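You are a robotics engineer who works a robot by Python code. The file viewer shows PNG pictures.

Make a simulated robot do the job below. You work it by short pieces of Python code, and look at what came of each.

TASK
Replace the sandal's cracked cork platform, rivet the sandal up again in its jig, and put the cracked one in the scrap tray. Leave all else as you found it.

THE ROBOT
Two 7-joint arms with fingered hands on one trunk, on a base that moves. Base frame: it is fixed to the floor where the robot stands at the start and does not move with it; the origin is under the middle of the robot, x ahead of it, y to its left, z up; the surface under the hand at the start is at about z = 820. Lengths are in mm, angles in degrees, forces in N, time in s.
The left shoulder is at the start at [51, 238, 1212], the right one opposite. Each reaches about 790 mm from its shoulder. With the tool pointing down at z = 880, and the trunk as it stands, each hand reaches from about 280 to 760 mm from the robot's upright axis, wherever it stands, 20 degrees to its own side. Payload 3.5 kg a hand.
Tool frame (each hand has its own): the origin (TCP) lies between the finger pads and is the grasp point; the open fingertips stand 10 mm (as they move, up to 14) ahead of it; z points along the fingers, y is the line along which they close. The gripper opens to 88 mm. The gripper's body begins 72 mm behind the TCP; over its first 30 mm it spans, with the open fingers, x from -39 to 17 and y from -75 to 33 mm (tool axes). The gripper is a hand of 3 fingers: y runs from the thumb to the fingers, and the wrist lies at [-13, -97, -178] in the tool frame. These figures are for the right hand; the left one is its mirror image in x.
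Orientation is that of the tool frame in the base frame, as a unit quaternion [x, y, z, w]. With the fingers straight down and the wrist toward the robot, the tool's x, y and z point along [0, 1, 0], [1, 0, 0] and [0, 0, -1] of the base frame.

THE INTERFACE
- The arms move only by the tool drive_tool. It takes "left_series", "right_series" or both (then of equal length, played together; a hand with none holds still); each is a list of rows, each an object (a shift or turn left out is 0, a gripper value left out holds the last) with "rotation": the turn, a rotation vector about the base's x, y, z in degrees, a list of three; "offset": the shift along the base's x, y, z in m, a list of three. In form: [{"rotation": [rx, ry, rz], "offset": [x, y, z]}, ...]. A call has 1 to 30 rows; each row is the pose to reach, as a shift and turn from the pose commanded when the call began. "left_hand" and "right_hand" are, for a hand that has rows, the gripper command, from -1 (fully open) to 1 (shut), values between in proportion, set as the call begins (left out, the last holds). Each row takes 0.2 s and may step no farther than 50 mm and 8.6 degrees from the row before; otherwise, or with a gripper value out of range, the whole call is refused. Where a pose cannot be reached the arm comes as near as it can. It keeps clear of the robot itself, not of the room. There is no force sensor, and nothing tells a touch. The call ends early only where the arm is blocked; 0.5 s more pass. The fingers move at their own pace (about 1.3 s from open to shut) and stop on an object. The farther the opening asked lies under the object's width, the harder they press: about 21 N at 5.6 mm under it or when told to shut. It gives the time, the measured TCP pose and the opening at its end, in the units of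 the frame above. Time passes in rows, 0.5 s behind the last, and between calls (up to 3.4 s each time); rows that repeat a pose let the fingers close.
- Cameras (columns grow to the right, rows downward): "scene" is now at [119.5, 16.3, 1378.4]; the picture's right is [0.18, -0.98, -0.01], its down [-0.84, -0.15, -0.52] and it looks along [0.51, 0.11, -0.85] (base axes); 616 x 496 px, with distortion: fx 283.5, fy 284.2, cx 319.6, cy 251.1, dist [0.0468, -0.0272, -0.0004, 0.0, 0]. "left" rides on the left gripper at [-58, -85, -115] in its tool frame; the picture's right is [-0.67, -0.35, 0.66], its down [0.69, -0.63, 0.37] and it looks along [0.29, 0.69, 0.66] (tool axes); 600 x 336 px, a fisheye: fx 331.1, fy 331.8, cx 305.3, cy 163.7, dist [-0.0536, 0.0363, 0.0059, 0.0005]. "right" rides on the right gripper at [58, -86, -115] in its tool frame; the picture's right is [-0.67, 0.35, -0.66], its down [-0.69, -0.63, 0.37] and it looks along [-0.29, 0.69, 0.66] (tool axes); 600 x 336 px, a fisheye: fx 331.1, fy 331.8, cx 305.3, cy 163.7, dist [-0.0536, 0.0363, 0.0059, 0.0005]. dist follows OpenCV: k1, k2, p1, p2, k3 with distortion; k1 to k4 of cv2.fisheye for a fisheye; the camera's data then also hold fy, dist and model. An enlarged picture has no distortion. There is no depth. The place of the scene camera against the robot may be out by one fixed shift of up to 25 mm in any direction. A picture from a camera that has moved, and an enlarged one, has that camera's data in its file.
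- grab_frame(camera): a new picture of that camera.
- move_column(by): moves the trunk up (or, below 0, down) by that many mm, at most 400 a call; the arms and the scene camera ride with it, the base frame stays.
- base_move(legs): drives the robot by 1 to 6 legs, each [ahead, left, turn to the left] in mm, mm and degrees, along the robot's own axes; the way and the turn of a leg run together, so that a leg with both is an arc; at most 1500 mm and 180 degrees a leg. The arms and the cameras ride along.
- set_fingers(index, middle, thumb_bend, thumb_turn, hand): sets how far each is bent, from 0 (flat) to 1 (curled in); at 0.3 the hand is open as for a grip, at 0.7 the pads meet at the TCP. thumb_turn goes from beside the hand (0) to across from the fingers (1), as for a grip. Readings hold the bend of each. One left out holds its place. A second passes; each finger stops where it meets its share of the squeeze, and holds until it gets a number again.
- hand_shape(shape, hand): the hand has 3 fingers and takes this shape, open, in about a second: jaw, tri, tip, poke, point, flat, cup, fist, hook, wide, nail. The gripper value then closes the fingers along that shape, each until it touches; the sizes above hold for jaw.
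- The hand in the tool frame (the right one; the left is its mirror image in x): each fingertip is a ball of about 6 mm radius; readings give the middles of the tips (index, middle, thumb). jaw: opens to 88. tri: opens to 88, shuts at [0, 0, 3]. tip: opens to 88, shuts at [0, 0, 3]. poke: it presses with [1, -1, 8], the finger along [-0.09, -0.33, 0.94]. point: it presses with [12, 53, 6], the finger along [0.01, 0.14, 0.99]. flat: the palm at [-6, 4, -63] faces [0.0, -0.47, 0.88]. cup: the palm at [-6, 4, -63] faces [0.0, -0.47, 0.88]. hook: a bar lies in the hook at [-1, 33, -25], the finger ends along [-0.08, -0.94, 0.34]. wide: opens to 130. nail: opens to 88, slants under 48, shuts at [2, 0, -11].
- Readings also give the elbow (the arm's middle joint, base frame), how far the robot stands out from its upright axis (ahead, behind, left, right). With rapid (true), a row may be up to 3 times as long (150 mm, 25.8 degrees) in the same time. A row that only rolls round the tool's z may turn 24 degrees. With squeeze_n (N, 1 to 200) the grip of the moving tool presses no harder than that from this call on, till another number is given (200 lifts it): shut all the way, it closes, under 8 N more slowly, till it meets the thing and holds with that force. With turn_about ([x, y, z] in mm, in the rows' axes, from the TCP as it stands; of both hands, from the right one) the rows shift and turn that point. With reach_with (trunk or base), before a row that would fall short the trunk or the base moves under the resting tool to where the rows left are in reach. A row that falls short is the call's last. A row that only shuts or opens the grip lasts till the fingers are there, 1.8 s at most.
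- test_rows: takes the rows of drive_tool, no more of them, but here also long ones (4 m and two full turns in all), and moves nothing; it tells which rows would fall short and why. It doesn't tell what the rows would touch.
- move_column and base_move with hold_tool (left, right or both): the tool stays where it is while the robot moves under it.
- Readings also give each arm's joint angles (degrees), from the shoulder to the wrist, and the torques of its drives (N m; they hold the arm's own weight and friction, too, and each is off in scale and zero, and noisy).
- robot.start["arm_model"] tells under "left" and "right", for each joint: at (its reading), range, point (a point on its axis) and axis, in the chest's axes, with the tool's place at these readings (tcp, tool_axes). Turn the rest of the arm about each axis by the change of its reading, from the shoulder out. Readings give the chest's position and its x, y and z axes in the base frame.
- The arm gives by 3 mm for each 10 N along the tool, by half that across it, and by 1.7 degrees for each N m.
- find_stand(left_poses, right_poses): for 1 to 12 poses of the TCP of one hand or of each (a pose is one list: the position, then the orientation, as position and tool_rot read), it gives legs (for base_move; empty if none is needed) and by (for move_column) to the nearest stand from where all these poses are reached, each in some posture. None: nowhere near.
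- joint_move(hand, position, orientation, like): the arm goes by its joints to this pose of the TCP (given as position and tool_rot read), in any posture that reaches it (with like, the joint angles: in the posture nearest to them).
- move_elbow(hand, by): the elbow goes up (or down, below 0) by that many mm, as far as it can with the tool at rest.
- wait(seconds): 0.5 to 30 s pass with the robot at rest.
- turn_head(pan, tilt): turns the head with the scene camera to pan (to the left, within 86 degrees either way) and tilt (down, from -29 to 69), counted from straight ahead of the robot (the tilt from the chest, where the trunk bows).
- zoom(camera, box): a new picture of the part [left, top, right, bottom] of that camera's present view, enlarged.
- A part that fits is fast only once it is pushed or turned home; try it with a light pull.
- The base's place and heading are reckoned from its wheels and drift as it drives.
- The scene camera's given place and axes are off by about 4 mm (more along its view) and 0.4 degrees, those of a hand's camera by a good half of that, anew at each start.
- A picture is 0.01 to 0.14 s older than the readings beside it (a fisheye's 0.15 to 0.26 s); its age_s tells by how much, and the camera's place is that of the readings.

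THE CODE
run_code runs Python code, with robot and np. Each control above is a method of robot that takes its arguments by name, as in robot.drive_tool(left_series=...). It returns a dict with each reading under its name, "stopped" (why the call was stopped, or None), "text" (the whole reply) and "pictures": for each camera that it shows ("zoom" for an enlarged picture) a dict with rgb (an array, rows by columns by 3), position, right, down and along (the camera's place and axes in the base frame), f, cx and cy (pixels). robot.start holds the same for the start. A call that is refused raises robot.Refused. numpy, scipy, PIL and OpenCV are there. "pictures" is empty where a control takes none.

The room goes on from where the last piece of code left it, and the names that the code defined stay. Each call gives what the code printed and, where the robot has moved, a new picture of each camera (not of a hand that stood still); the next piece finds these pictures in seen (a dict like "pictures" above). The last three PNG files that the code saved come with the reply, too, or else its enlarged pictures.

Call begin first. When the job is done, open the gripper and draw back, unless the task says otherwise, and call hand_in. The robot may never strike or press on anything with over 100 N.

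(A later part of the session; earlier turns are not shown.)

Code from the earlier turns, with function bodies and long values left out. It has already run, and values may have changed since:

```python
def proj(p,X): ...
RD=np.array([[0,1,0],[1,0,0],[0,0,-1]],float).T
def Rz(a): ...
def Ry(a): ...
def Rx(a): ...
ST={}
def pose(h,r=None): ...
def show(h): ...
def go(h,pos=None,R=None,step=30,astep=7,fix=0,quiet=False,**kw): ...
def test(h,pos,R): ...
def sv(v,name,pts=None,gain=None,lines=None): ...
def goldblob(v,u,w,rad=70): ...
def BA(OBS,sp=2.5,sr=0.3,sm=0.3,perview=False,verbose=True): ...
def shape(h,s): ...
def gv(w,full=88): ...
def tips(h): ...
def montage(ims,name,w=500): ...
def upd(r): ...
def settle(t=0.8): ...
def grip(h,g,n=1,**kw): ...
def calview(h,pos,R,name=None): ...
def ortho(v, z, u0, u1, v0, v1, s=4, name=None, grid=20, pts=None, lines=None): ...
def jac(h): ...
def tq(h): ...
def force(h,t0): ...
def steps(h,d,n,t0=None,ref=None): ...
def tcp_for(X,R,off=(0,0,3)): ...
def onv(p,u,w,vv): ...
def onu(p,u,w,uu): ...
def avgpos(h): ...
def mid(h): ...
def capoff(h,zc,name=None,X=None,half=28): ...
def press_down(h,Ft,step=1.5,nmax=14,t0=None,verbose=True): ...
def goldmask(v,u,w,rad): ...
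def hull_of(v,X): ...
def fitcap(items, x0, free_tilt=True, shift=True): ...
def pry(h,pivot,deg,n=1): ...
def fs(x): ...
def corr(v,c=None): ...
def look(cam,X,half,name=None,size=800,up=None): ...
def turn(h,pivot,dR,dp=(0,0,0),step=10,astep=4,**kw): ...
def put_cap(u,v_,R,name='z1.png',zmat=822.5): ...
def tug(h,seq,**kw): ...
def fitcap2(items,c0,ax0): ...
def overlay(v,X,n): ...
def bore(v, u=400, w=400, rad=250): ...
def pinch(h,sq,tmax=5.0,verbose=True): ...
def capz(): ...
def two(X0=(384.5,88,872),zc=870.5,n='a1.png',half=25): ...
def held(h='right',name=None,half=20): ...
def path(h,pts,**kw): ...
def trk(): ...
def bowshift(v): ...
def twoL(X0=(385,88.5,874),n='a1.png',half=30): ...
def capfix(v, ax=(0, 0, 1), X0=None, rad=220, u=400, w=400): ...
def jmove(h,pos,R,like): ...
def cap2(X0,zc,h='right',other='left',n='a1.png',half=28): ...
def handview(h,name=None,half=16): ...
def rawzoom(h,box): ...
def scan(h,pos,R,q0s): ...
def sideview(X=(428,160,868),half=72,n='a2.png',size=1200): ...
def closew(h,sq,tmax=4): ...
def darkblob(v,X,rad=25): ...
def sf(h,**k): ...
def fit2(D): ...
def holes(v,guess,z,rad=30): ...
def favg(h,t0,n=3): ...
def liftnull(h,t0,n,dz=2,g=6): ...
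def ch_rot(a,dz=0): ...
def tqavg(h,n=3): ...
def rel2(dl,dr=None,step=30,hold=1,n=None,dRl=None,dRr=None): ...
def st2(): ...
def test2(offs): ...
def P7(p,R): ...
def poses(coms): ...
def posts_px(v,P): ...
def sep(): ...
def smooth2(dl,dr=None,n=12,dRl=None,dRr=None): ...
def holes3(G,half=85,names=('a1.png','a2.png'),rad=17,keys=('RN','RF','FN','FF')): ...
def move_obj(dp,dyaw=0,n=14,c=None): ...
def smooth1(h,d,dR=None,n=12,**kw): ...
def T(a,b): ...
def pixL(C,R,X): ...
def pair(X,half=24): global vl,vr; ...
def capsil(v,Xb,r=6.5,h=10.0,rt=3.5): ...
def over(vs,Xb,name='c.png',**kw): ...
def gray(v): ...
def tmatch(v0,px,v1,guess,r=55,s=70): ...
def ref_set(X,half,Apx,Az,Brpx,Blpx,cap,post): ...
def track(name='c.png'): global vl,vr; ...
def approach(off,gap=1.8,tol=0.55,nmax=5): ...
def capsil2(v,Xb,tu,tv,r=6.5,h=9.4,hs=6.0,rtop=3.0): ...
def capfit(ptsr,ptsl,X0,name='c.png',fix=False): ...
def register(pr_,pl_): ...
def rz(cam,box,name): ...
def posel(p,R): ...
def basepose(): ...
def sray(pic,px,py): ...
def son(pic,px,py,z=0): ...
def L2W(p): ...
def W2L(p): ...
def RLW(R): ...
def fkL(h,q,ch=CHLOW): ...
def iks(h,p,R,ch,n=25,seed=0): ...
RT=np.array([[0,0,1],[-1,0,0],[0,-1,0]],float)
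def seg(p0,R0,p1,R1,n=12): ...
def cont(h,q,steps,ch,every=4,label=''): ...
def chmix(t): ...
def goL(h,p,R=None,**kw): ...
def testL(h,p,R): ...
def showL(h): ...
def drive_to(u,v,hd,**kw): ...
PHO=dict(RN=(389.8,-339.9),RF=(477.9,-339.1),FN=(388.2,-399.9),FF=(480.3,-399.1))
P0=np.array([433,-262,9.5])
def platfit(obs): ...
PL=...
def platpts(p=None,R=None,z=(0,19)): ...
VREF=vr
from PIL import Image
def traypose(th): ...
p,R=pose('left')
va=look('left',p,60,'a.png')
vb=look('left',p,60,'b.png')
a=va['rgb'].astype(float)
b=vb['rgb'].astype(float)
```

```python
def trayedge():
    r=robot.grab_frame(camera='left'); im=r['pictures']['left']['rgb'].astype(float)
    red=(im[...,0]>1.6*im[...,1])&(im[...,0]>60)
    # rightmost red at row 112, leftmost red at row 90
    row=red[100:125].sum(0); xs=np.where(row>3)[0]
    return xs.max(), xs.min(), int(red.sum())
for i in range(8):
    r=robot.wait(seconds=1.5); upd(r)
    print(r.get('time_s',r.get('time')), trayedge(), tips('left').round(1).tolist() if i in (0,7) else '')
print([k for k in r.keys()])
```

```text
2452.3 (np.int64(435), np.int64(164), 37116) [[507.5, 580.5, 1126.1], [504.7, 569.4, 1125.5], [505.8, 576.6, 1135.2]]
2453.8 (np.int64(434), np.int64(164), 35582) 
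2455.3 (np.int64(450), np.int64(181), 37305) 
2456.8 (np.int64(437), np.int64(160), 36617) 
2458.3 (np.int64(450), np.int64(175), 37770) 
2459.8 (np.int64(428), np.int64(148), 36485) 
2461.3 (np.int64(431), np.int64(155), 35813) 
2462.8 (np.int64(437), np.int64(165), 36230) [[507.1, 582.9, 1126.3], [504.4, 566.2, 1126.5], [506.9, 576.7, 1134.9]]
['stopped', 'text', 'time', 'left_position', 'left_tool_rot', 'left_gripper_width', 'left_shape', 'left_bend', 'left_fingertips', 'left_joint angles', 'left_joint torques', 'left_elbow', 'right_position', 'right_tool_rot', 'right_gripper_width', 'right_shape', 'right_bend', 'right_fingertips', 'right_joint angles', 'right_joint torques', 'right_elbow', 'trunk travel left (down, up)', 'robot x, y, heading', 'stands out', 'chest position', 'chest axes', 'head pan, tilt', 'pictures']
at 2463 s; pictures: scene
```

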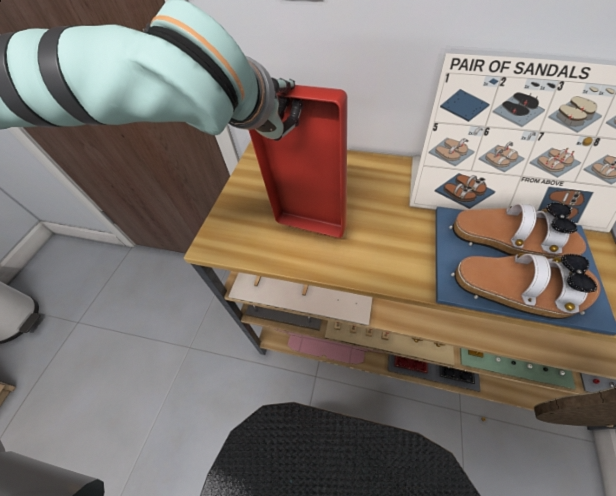

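```python
p,R=pose('left')
go('left',np.array([p[0],p[1],1103.]),Rz(-10)@RT,step=3)
upd(robot.wait(seconds=2))
print(trayedge())
smooth1('left',(0,0,18),n=14)
for i in range(8):
    r=robot.wait(seconds=1.3); upd(r)
    print(r['time'], trayedge(), np.round(r['left_bend'],3) if not isinstance(r['left_bend'],dict) else r['left_bend'])
p,R=pose('left')
vb=look('left',p,60,'b.png')
```

```text
left pos [ 503.2  579.7 1106.9] rot [-122.3   10.7  121.4] w 0.1 elbow [ 234.  873. 1212.] q [81.5, 69.4, -66.4, 129.2, 67.0, -84.3, -78.2] chestz 1174.9 stopped None
(np.int64(442), np.int64(171), 38543)
left pos [ 505.6  581.1 1120.7] rot [-122.1   10.5  121.9] w 0.2 elbow [ 235.  870. 1219.] q [83.7, 70.0, -65.6, 128.8, 70.7, -85.0, -79.1] chestz 1175.0 stopped None
2471.5 (np.int64(438), np.int64(174), 34621) [0.71 0.71 0.7  1.  ]
2472.8 (np.int64(437), np.int64(172), 34885) [0.71 0.71 0.7  1.  ]
2474.1 (np.int64(448), np.int64(185), 35332) [0.7  0.71 0.7  1.  ]
2475.4 (np.int64(442), np.int64(183), 34543) [0.7  0.71 0.71 1.  ]
2476.7 (np.int64(436), np.int64(174), 34034) [0.7  0.71 0.71 1.  ]
2478.0 (np.int64(437), np.int64(175), 33436) [0.7  0.71 0.71 1.  ]
2479.3 (np.int64(448), np.int64(191), 35251) [0.7 0.7 0.7 1. ]
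2480.6 (np.int64(429), np.int64(164), 34348) [0.7  0.71 0.7  1.  ]
at 2481 s; pictures: scene, left, b.png
```

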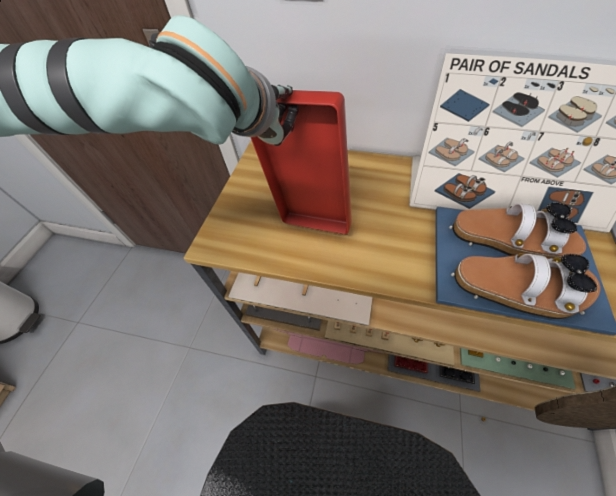

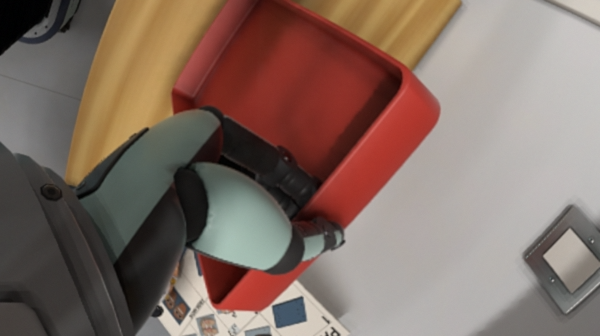

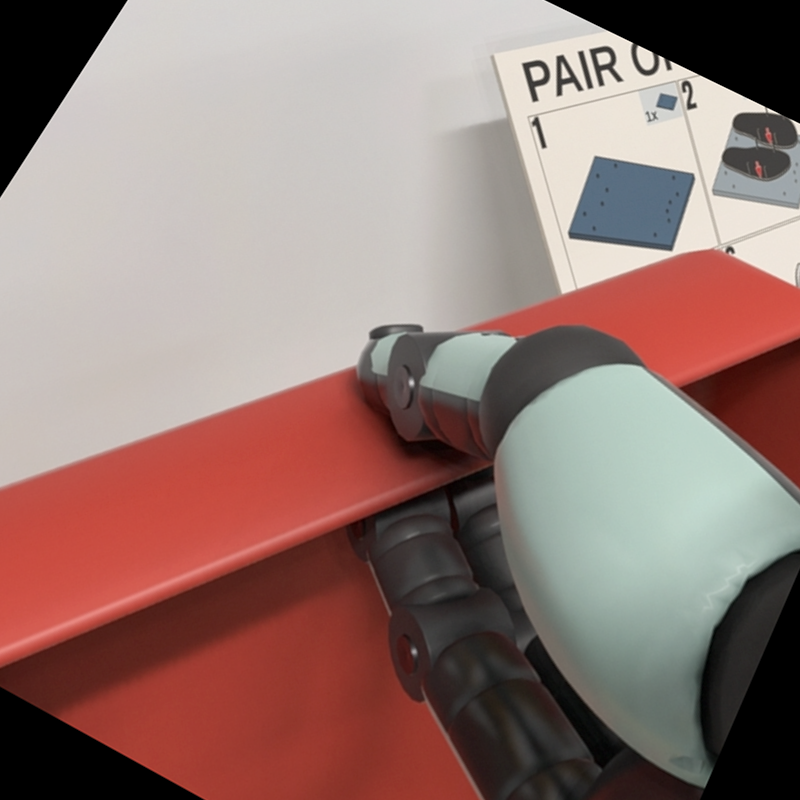

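```python
grip('left',1,n=2,squeeze_n=12)
for i in range(10):
    r=robot.wait(seconds=1.3); upd(r)
    print(r['time'], trayedge(), np.round(r['left_bend'],3), r['left_gripper_width'])
p,R=pose('left')
vb=look('left',p,60,'b.png')
```

```text
grip 1 w 0.0 [0.7, 0.7, 0.7, 1.0] [[-6.0, 5.0, 3.1], [10.3, 4.9, 3.4], [0.4, -5.0, 1.7]] [ 505.7  580.9 1120.6]
2484.6 (np.int64(444), np.int64(177), 36562) [0.7 0.7 0.7 1. ] 0.0
2485.9 (np.int64(444), np.int64(177), 35946) [0.7 0.7 0.7 1. ] 0.0
2487.2 (np.int64(443), np.int64(171), 37082) [0.71 0.71 0.7  1.  ] 0.2
2488.5 (np.int64(443), np.int64(171), 37225) [0.71 0.71 0.7  1.  ] 0.2
2489.8 (np.int64(443), np.int64(172), 36558) [0.71 0.71 0.7  1.  ] 0.2
2491.1 (np.int64(443), np.int64(171), 36611) [0.71 0.71 0.7  1.  ] 0.1
2492.4 (np.int64(443), np.int64(175), 36630) [0.71 0.7  0.7  1.  ] 0.1
2493.7 (np.int64(443), np.int64(175), 36255) [0.71 0.7  0.7  1.  ] 0.1
2495.0 (np.int64(442), np.int64(174), 36203) [0.71 0.7  0.7  1.  ] 0.1
2496.3 (np.int64(442), np.int64(175), 35974) [0.71 0.7  0.7  1.  ] 0.1
at 2497 s; pictures: scene, b.png
```

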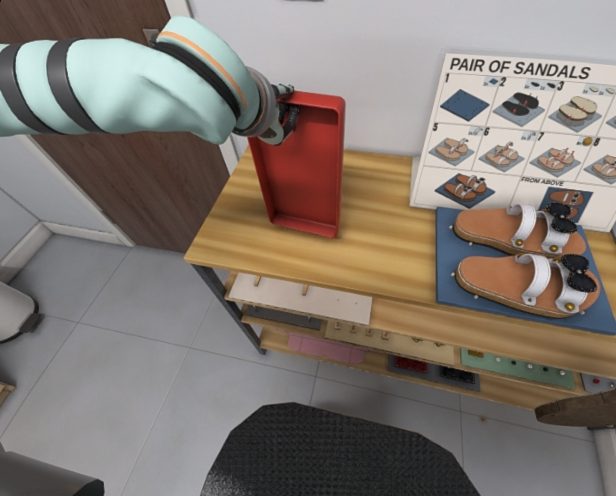

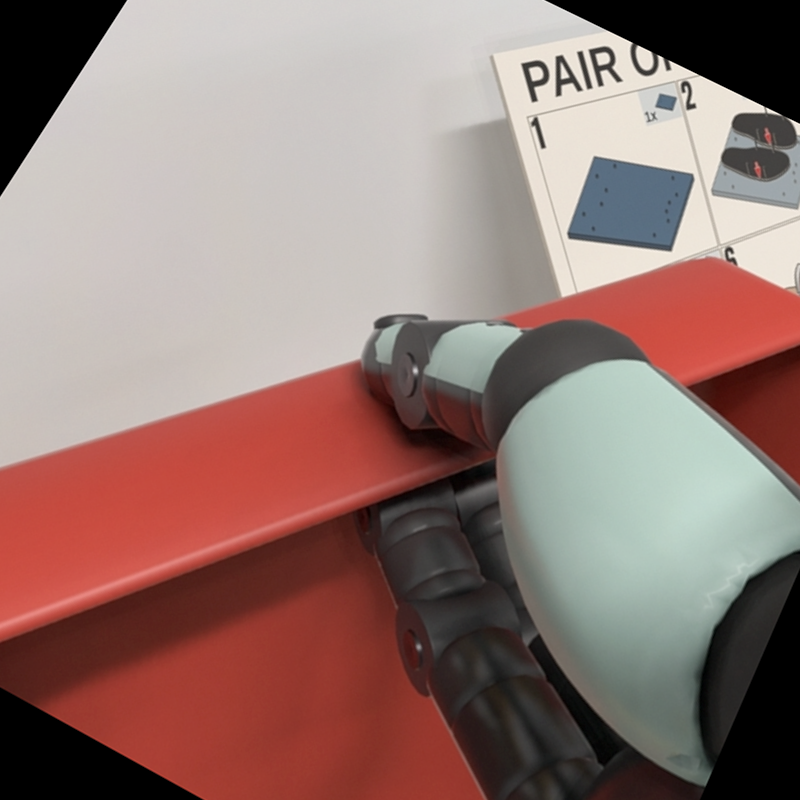

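```python
show('right')
drive_to(-330,418,0)
print(basepose()); showL('left'); showL('right'); print(trayedge())
```

```text
right pos [256.1  18.4 879.6] rot [-0.1  0.1  0.3] w 8.2 elbow [-97.  31. 926.] q [-17.6, 26.7, 30.5, 138.7, 75.8, -102.9, 30.3] chestz 1175.0 stopped None
base None [-328.9  422.9   -0.1]
[-328.88  422.89   -0.1 ]
left L pos [ 539.4  158.9 1122. ] z [ 0.99 -0.17  0.  ] y [ 0.  0. -1.] w 0.4 q [ 84.  70. -66. 129.  71. -85. -79.] elb [ 269.  450. 1220.] chest 1175
right L pos [ 292.7 -402.2  879.8] z [-0. -0. -1.] y [ 1.    0.01 -0.  ] w 7.9 q [ -18.   27.   30.  139.   76. -103.   30.] elb [ -58. -391.  928.] chest 1175
(np.int64(444), np.int64(179), 34968)
at 2500 s; pictures: scene, right, left
```

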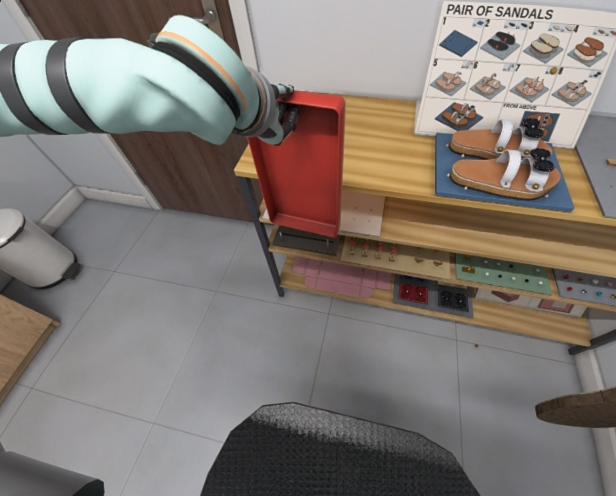

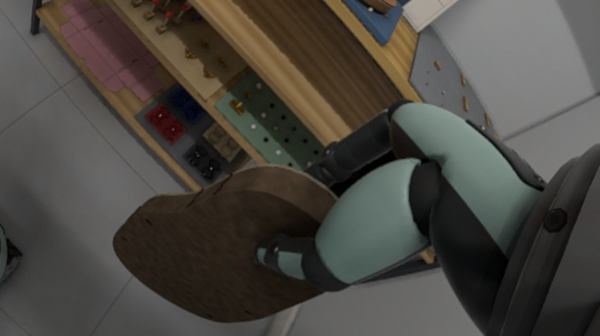

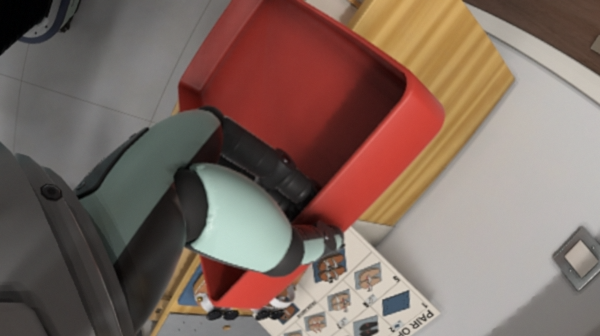

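```python
ims=[]
for i in range(6):
    r=robot.wait(seconds=1.3); upd(r)
    im=robot.grab_frame(camera='right')['pictures']['right']['rgb']
    ims.append(im[120:336,80:380]); print(r['time'],r['right_gripper_width'],np.round(r['right_bend'],3))
M=np.vstack([np.hstack(ims[:3]),np.hstack(ims[3:])])
Image.fromarray(np.clip(M*1.7,0,255).astype(np.uint8)).resize((1350,648)).save('/tmp/m.png')
print(PL if 'PL' in globals() else None)
```

```text
2500.9 7.9 [0.66 0.67 0.62 1.  ]
2502.2 7.9 [0.66 0.67 0.62 1.  ]
2503.5 7.9 [0.66 0.67 0.62 1.  ]
2504.8 7.9 [0.66 0.67 0.62 1.  ]
2506.1 7.9 [0.66 0.67 0.62 1.  ]
2507.4 7.9 [0.66 0.67 0.62 1.  ]
(array([[ 1.  , -0.  ,  0.04],
       [-0.04,  0.06,  1.  ],
       [-0.  , -1.  ,  0.06]]), array([-1.61, -2.55,  4.1 ]))
at 2507 s; pictures: scene, left, m.png
```

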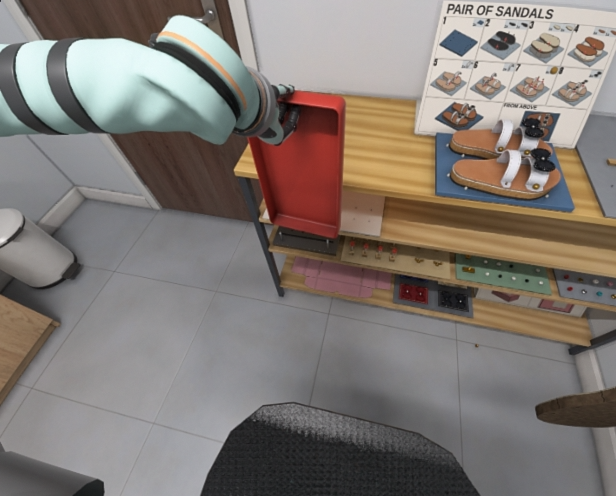

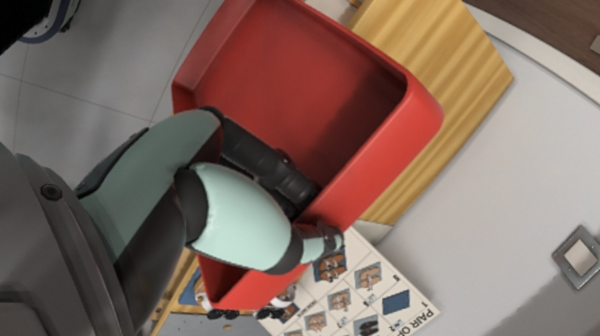

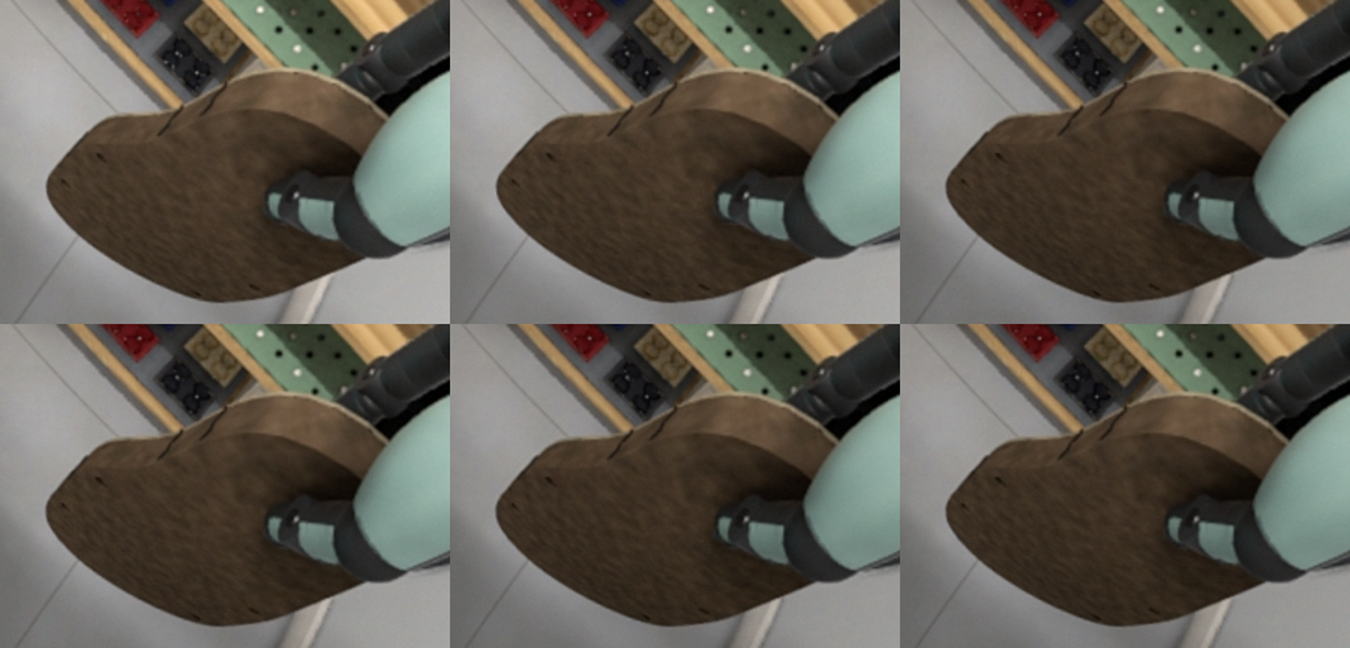

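```python
pp=platpts()
print(type(pp), [np.shape(x) for x in pp] if isinstance(pp,(list,tuple)) else np.shape(pp))
print(VREF.keys(), VREF['rgb'].shape)
p,R=pose('right')
v=look('right',p+R@np.array([0,0,80.]),130,'a.png')
pts=np.vstack(pp) if isinstance(pp,(list,tuple)) else pp.reshape(-1,3)
sv(v,'a.png',pts=list(pts[::2]),gain=1.8)
Image.fromarray(np.clip(VREF['rgb']*1.8,0,255).astype(np.uint8)).save('/tmp/b.png')
import dis
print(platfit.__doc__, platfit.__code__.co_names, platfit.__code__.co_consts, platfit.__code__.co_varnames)
```

```text
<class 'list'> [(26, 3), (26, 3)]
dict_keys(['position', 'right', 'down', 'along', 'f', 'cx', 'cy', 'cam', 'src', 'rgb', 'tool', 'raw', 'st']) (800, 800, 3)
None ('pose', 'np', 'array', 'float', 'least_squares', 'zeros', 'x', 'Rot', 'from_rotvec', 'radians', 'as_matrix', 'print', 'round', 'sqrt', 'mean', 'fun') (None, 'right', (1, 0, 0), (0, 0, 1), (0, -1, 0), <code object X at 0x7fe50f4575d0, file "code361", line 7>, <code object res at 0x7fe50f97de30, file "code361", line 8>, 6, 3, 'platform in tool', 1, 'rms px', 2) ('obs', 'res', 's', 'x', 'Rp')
at 2508 s; pictures: scene, a.png, b.png
```

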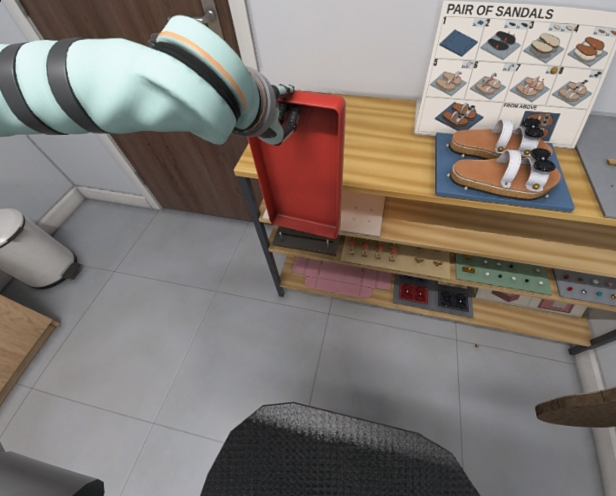

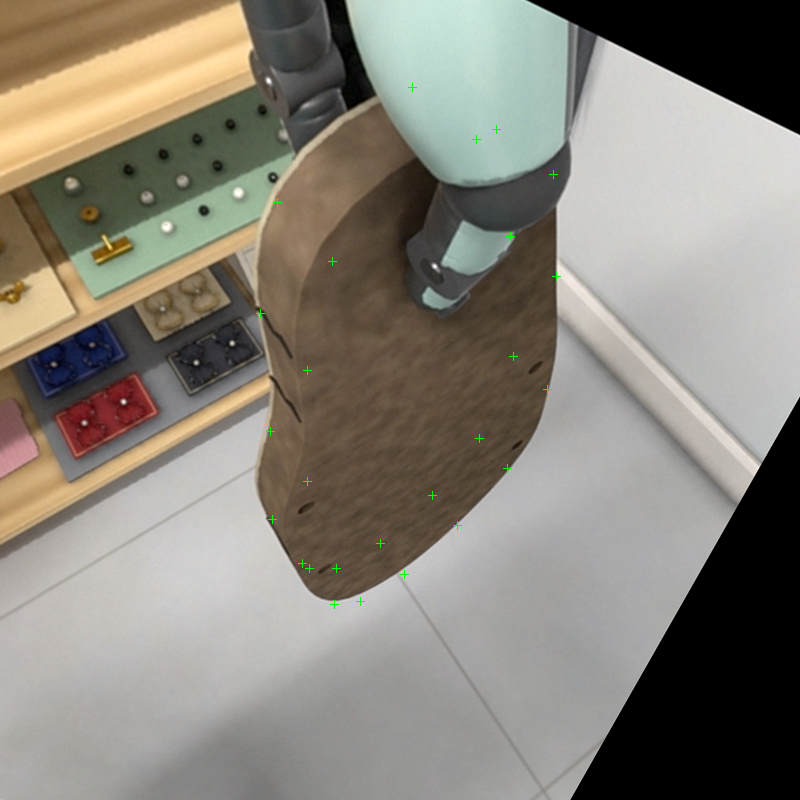

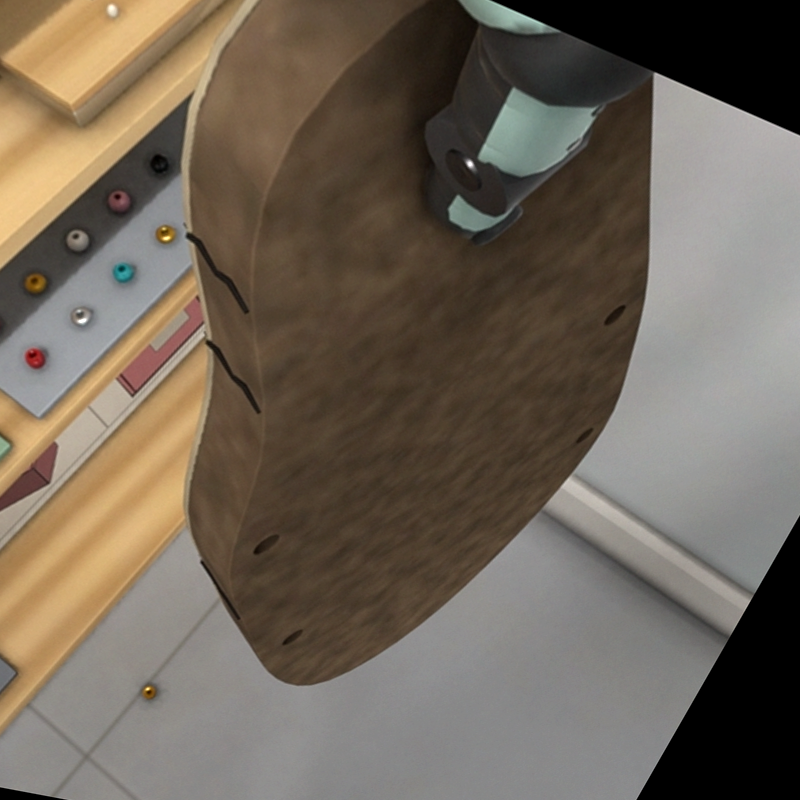

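```python
def sameview(ref,h,name=None):
    p0,R0=ref['tool']
    p,R=pose(h)
    d=200.
    Xt=R0.T@(np.array(ref['position'])+d*np.array(ref['along'])-p0)
    upt=R0.T@(-np.array(ref['down']))
    half=400*d/ref['f']
    return look(h,p+R@Xt,half,name,up=R@upt)
def blend(a,b,name,g=1.6):
    A=a['rgb'].astype(float).mean(2);B=b['rgb'].astype(float).mean(2)
    A*=110/A.mean();B*=110/B.mean()
    Image.fromarray(np.clip(np.dstack([A,B,B]),0,255).astype(np.uint8)).save('/tmp/'+name)
v=sameview(VREF,'right')
print(v['f'],VREF['f'])
blend(VREF,v,'a.png')
print('holes',[tmatch(VREF,px,v,px,r=22,s=40) for px in [(266,545),(292,637),(615,315),(584,436)]])
p,R=pose('left')
LREF=look('left',p,60,'b.png')
```

```text
1057.2052440915245 1051.2158773324998
holes [(array([248, 525]), 0.9622107744216919), (array([274, 621]), 0.951798141002655), (array([615, 317]), 0.9540074467658997), (array([583, 437]), 0.9945972561836243)]
at 2508 s; pictures: a.png, b.png
```

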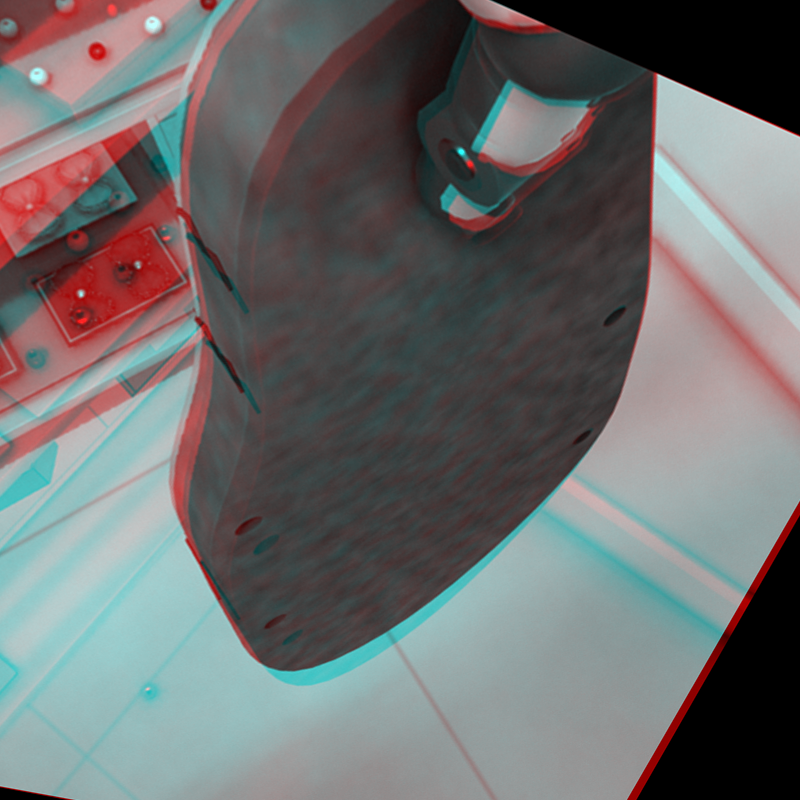

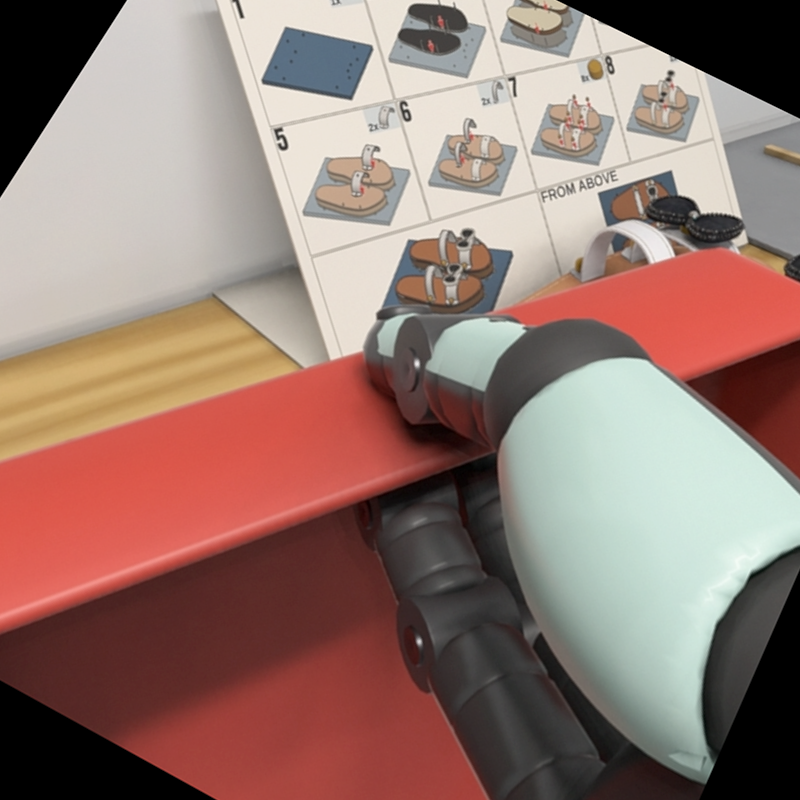

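```python
goL('left',(540,130,800),Rz(-10)@RT,step=20)
goL('right',(450,-260,780),RD,step=25)
showL('left');showL('right')
upd(robot.move_column(by=-250)); print(ST['stopped'] if isinstance(ST,dict) and 'stopped' in ST else '')
showL('left');showL('right')
upd(robot.turn_head(pan=0,tilt=55))
```

```text
left pos [211.2 551.8 803.2] rot [-122.1   10.4  121.7] w 0.4 elbow [ -62.  811. 1021.] q [51.7, 43.6, -81.8, 100.4, 12.6, -66.5, -68.7] chestz 1174.8 stopped None
right pos [121.1 163.4 781.2] rot [-0.2 -0.   0.1] w 7.9 elbow [-249.  118.  879.] q [7.2, 12.6, -1.3, 112.8, 34.8, -90.3, 34.9] chestz 1174.5 stopped None
left L pos [539.8 129.9 803.7] z [ 0.99 -0.17  0.  ] y [ 0.  0. -1.] w 0.4 q [ 52.  44. -82. 101.  13. -67. -69.] elb [ 266.  388. 1021.] chest 1174
right L pos [ 450.2 -258.7  781.2] z [ 0. -0. -1.] y [1. 0. 0.] w 7.9 q [  7.  13.  -1. 113.  35. -90.  35.] elb [  80. -305.  879.] chest 1174
None
left L pos [538.5 130.2 551.6] z [ 0.98 -0.18  0.01] y [ 0.01 -0.   -1.  ] w 0.4 q [ 48.  51. -58. 131.  13. -89. -78.] elb [289. 427. 663.] chest 885
right L pos [ 451.2 -260.3  532.9] z [-0. -0. -1.] y [ 1.  0. -0.] w 7.9 q [  13.   12.    7.  142.   43. -106.   40.] elb [ 102. -300.  573.] chest 885
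at 2519 s; pictures: scene, right, left
```

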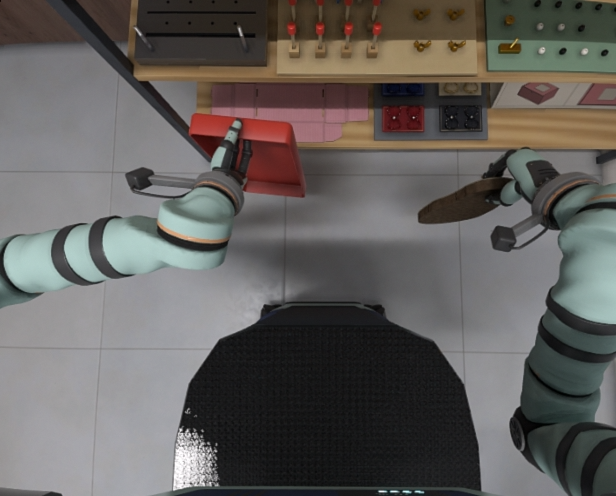

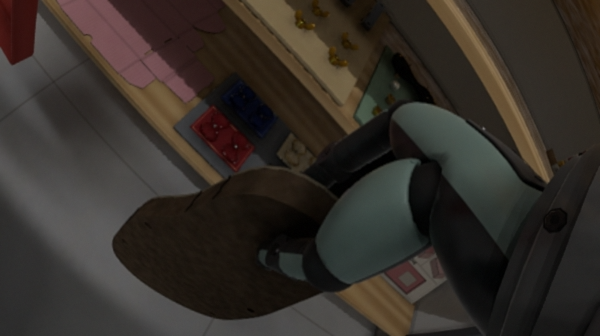

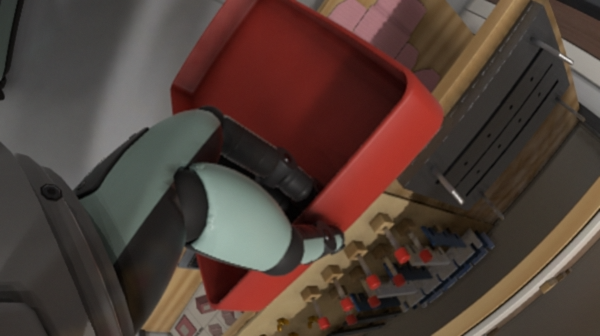

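```python
print(RD if False else '', seen['scene']['position'], W2L(np.array(seen['scene']['position'])) if False else '')
r=robot.wait(seconds=0.5); upd(r); print(r['stands out'], r['chest position'], r['trunk travel left (down, up)'])
sc=look('scene',L2W(np.array([500,0,0.])),300)
print('scene cam L',W2L(np.array(sc['position'])))
for lean in (0,12):
  for rx in (0,15,25):
    Rr=Ry(-lean)@Rx(rx)@RD
    B,Tp=platpts(np.zeros(3),Rr)
    i=np.argsort(B[:,2])[:5]
    print(lean,rx,B[i].round(0).tolist(), Tp[np.argmin(Tp[:,2])].round())
Rr=Ry(-12)@Rx(25)@RD
for x in (560,500,440,400):
    testL('right',(x,-240,190),Rr)
```

```text
[152.8 445.1 984.6] 
[554.0, 261.0, 497.0, 356.0] [-19.0, 512.1, 885.8] [-1.0, 454.0]
scene cam L [317.94   4.73 974.36]
0 0 [[-24.0, 15.0, -206.0], [-24.0, 28.0, -204.0], [-23.0, -1.0, -202.0], [-24.0, 40.0, -196.0], [-22.0, -17.0, -194.0]] [  -5.   16. -207.]
0 15 [[-23.0, 52.0, -196.0], [-24.0, 68.0, -195.0], [-22.0, 34.0, -192.0], [-24.0, 80.0, -190.0], [-21.0, 16.0, -184.0]] [  -4.   52. -196.]
0 25 [[-23.0, 85.0, -184.0], [-22.0, 67.0, -183.0], [-24.0, 101.0, -180.0], [-21.0, 48.0, -179.0], [-24.0, 112.0, -173.0]] [  -4.   86. -184.]
12 0 [[19.0, 15.0, -207.0], [19.0, 28.0, -205.0], [19.0, -1.0, -203.0], [17.0, 40.0, -197.0], [19.0, -17.0, -195.0]] [  38.   16. -204.]
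12 15 [[18.0, 52.0, -196.0], [17.0, 68.0, -196.0], [18.0, 34.0, -192.0], [16.0, 80.0, -191.0], [18.0, 16.0, -185.0]] [  37.   52. -193.]
12 25 [[15.0, 85.0, -184.0], [16.0, 67.0, -184.0], [14.0, 101.0, -181.0], [17.0, 48.0, -179.0], [12.0, 112.0, -174.0]] [  34.   86. -181.]
right hand would fall short: row 12 (row 12: the arm is stretched; short by 14.0 mm and 1.0 degrees; no clear posture reaches the last pose from here; it does with the base 300.0 mm ahead and 0.0 to the left; with reach_with the robot looks for a place from which the rows are in reach)
right fingertips at the last pose, as now bent (base frame): [[308.0, 134.0, 189.0], [305.0, 121.0, 185.0], [284.0, 138.0, 183.0]]
every row is in reach
right fingertips at the last pose, as now bent (base frame): [[252.0, 156.0, 189.0], [249.0, 143.0, 185.0], [228.0, 160.0, 183.0]]
every row is in reach
right fingertips at the last pose, as now bent (base frame): [[197.0, 177.0, 189.0], [193.0, 165.0, 185.0], [172.0, 182.0, 183.0]]
every row is in reach
right fingertips at the last pose, as now bent (base frame): [[159.0, 192.0, 189.0], [155.0, 179.0, 185.0], [135.0, 196.0, 183.0]]
at 2521 s; pictures: scene, 3548_zoom.png
```

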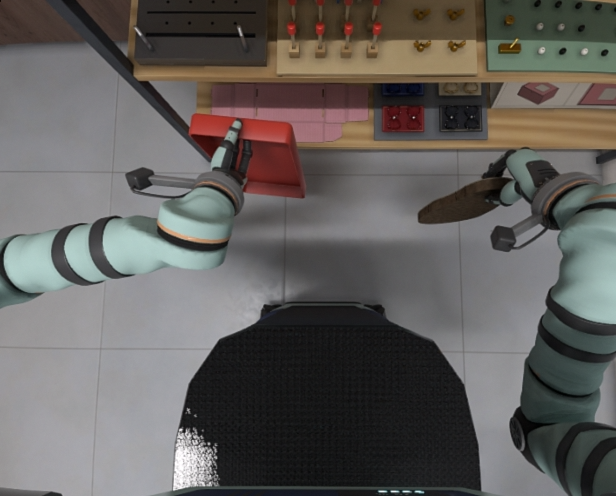

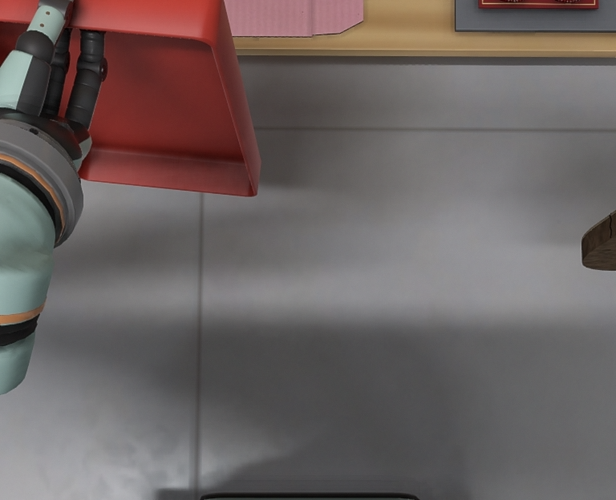

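```python
goL('left',(495,150,540),Rz(-10)@RT,step=15)
goL('right',(470,-240,380),Rr,step=20,astep=4)
showL('left');showL('right')
drive_to(-300,30,0)
print(basepose(), ST.get('stands out') if isinstance(ST,dict) else '')
v=look('scene',np.array([321,-134,5.]),120,'a.png')
```

```text
left pos [166.9 572.5 540.9] rot [-122.    11.2  121.7] w 0.4 elbow [-73. 871. 667.] q [40.5, 55.2, -60.8, 135.4, 4.9, -88.4, -75.5] chestz 885.8 stopped None
right pos [139.5 182.2 381.2] rot [ 24.9 -12.    2.5] w 7.9 elbow [-265.   74.  598.] q [5.1, 20.7, 0.6, 105.2, 58.2, -33.7, 0.6] chestz 885.2 stopped None
left L pos [495.7 150.3 541.2] z [ 0.98 -0.18  0.  ] y [ 0. -0. -1.] w 0.4 q [ 41.  55. -61. 136.   5. -89. -76.] elb [255. 449. 665.] chest 885
right L pos [ 468.6 -239.9  381.2] z [ 0.19  0.42 -0.89] y [ 0.98 -0.    0.21] w 7.9 q [  5.  21.   1. 105.  58. -34.   1.] elb [  64. -349.  598.] chest 885
base None [-300.3   34.2   -0.1]
[-300.3    34.22   -0.1 ] [511.0, 261.0, 517.0, 407.0]
at 2527 s; pictures: scene, right, left, a.png
```

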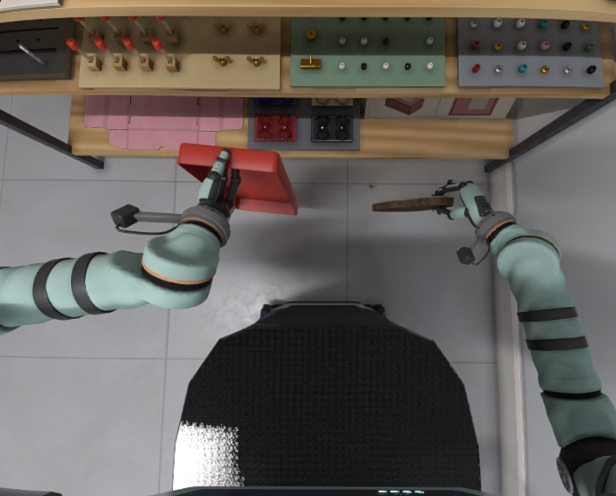

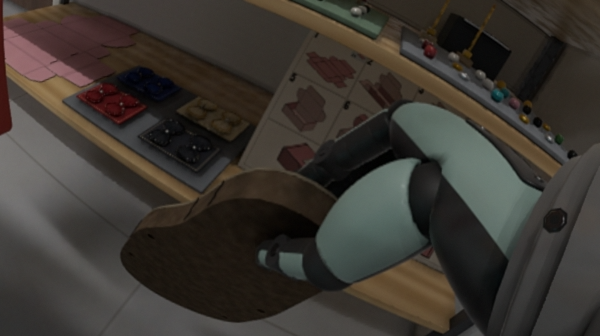

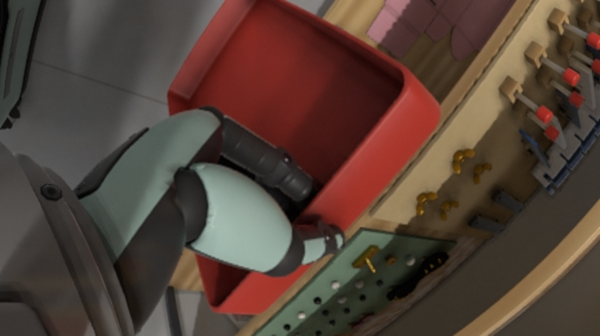

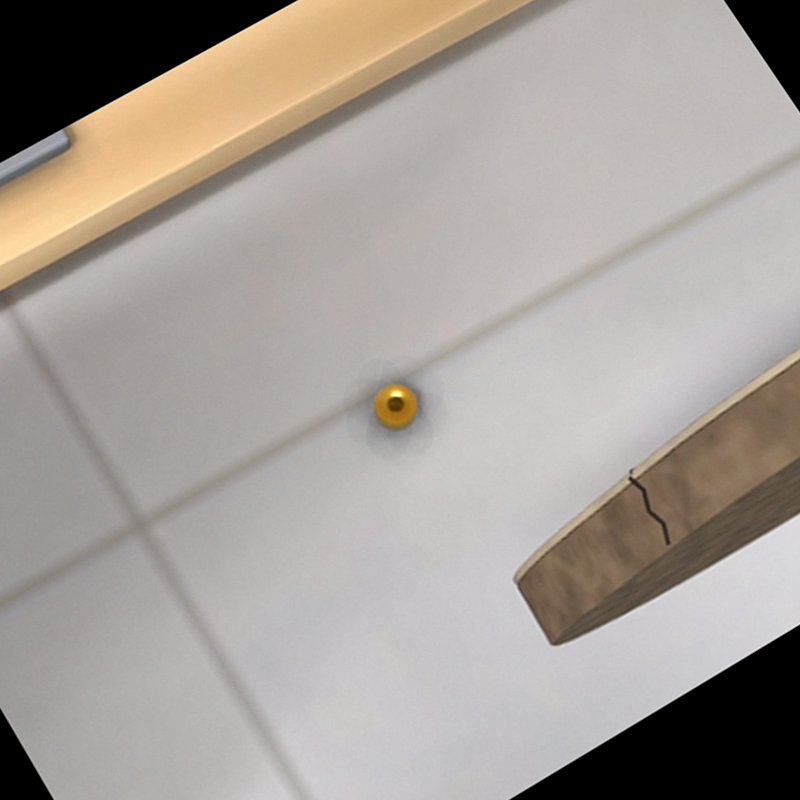

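```python
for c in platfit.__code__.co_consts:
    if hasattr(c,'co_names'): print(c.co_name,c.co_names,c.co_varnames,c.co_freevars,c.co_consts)
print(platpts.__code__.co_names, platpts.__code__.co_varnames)
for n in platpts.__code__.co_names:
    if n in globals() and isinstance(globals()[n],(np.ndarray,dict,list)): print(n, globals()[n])
v=sameview(VREF,'right','a.png')
print('holes',[tmatch(VREF,px,v,px,r=22,s=70) for px in [(266,545),(292,637),(615,315),(584,436)]])
print('obs' in globals() and [(type(o[0]),o[1:]) for o in obs])
sv(v,'a.png',gain=2.5)
```

```text
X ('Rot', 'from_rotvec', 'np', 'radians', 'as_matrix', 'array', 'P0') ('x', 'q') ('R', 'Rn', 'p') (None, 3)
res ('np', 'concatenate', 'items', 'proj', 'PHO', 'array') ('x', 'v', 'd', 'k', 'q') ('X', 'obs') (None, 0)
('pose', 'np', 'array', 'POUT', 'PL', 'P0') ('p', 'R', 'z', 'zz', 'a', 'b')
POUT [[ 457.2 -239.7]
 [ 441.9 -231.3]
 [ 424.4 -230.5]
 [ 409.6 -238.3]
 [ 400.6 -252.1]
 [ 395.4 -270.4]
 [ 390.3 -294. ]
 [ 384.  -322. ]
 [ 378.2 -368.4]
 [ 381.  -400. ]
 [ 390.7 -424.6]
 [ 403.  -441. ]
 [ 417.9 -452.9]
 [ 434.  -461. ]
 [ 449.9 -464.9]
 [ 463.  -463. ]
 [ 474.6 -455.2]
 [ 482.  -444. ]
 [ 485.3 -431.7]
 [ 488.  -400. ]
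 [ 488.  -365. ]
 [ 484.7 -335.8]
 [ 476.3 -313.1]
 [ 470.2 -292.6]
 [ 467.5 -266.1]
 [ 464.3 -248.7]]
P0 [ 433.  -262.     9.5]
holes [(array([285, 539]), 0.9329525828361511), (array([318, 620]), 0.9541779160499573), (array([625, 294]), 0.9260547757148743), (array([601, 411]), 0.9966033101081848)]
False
at 2527 s; pictures: a.png
```

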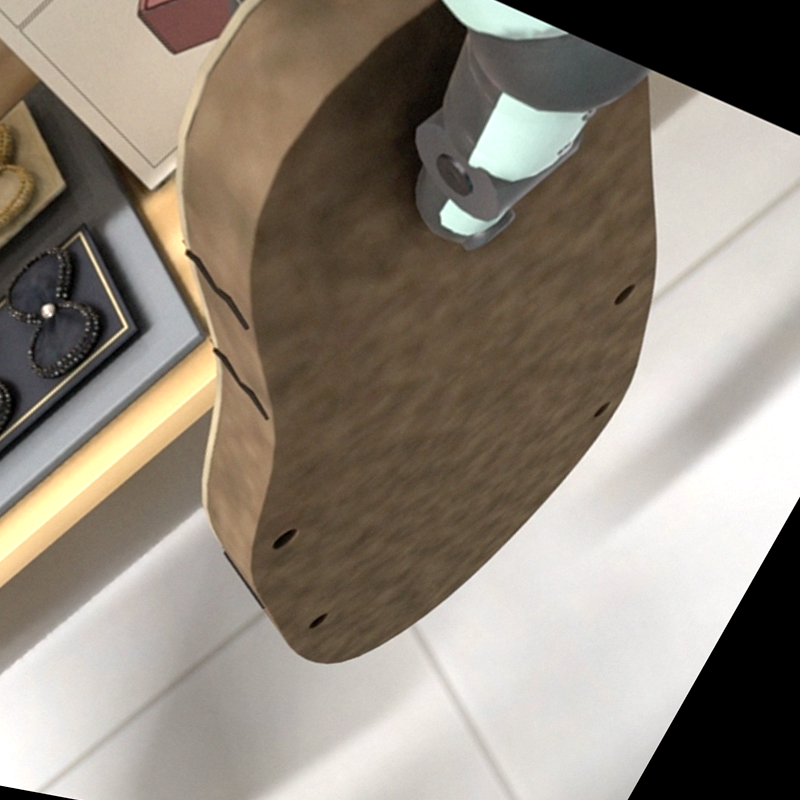

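```python
print(PHO)
keys=list(PHO.keys())
p,R=pose('right')
for k in keys:
    q=np.array([*PHO[k][:2],0.]); X=p+R@(PL[0]@(q-P0)+PL[1]); print(k,np.round(proj(v,X)))
HP=[(266,545),(292,637),(615,315),(584,436)]
```

```text
{'RN': (389.8, -339.9), 'RF': (477.9, -339.1), 'FN': (388.2, -399.9), 'FF': (480.3, -399.1)}
RN [[613. 314.]]
RF [[264. 543.]]
FN [[582. 435.]]
FF [[289. 636.]]
at 2527 s; pictures: none, as the robot has not moved
```

```python
HN={'RF':(266,545),'FF':(292,637),'RN':(615,315),'FN':(584,436)}
HG=dict(HN)
def refit(name=None,verbose=True):
    global PL
    v=sameview(VREF,'right')
    d={}
    for k in HN:
        q,s=tmatch(VREF,HN[k],v,HG[k],r=22,s=55)
        if s>0.8: d[k]=tuple(q); HG[k]=tuple(q)
    out=platfit([(v,d)])
    if out is not None: PL=out
    B,Tp=platpts()
    i=np.argmin(B[:,2])
    if verbose: print({k:tuple(int(x) for x in d[k]) for k in d},'lowest',B[i].round(1),'rel TCP',(B[i]-pose('right')[0]).round(1))
    if name: sv(v,name,pts=list(B),gain=2.2)
    return v
refit()
upd(robot.wait(seconds=6)); refit()
upd(robot.wait(seconds=6)); refit('a.png')
s=look('scene',pose('right')[0]+[0,60,-100],150); B,Tp=platpts(); sv(s,'b.png',pts=list(B)+list(Tp))
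```

```text
platform in tool [-0.5 -2.5  5.5  2.8 -3.6 -3.3] rms px 0.5
{'RF': (285, 539), 'FF': (318, 620), 'RN': (624, 295), 'FN': (601, 411)} lowest [ 189.1 -126.6  189.1] rel TCP [  18.5   73.8 -190.3]
platform in tool [-0.5 -1.5  5.2  4.2 -5.5 -0.4] rms px 0.4
{'RF': (292, 531), 'FF': (332, 614), 'RN': (642, 296), 'FN': (626, 413)} lowest [ 185.2 -132.3  187. ] rel TCP [  14.7   68.1 -192.4]
platform in tool [ 1.1 -2.1  4.5  3.8 -7.1  4.1] rms px 1.6
{'RF': (284, 519), 'FF': (327, 602), 'RN': (652, 307), 'FN': (641, 417)} lowest [ 185.1 -135.   187. ] rel TCP [  14.6   65.4 -192.4]
at 2541 s; pictures: scene, a.png, b.png
```

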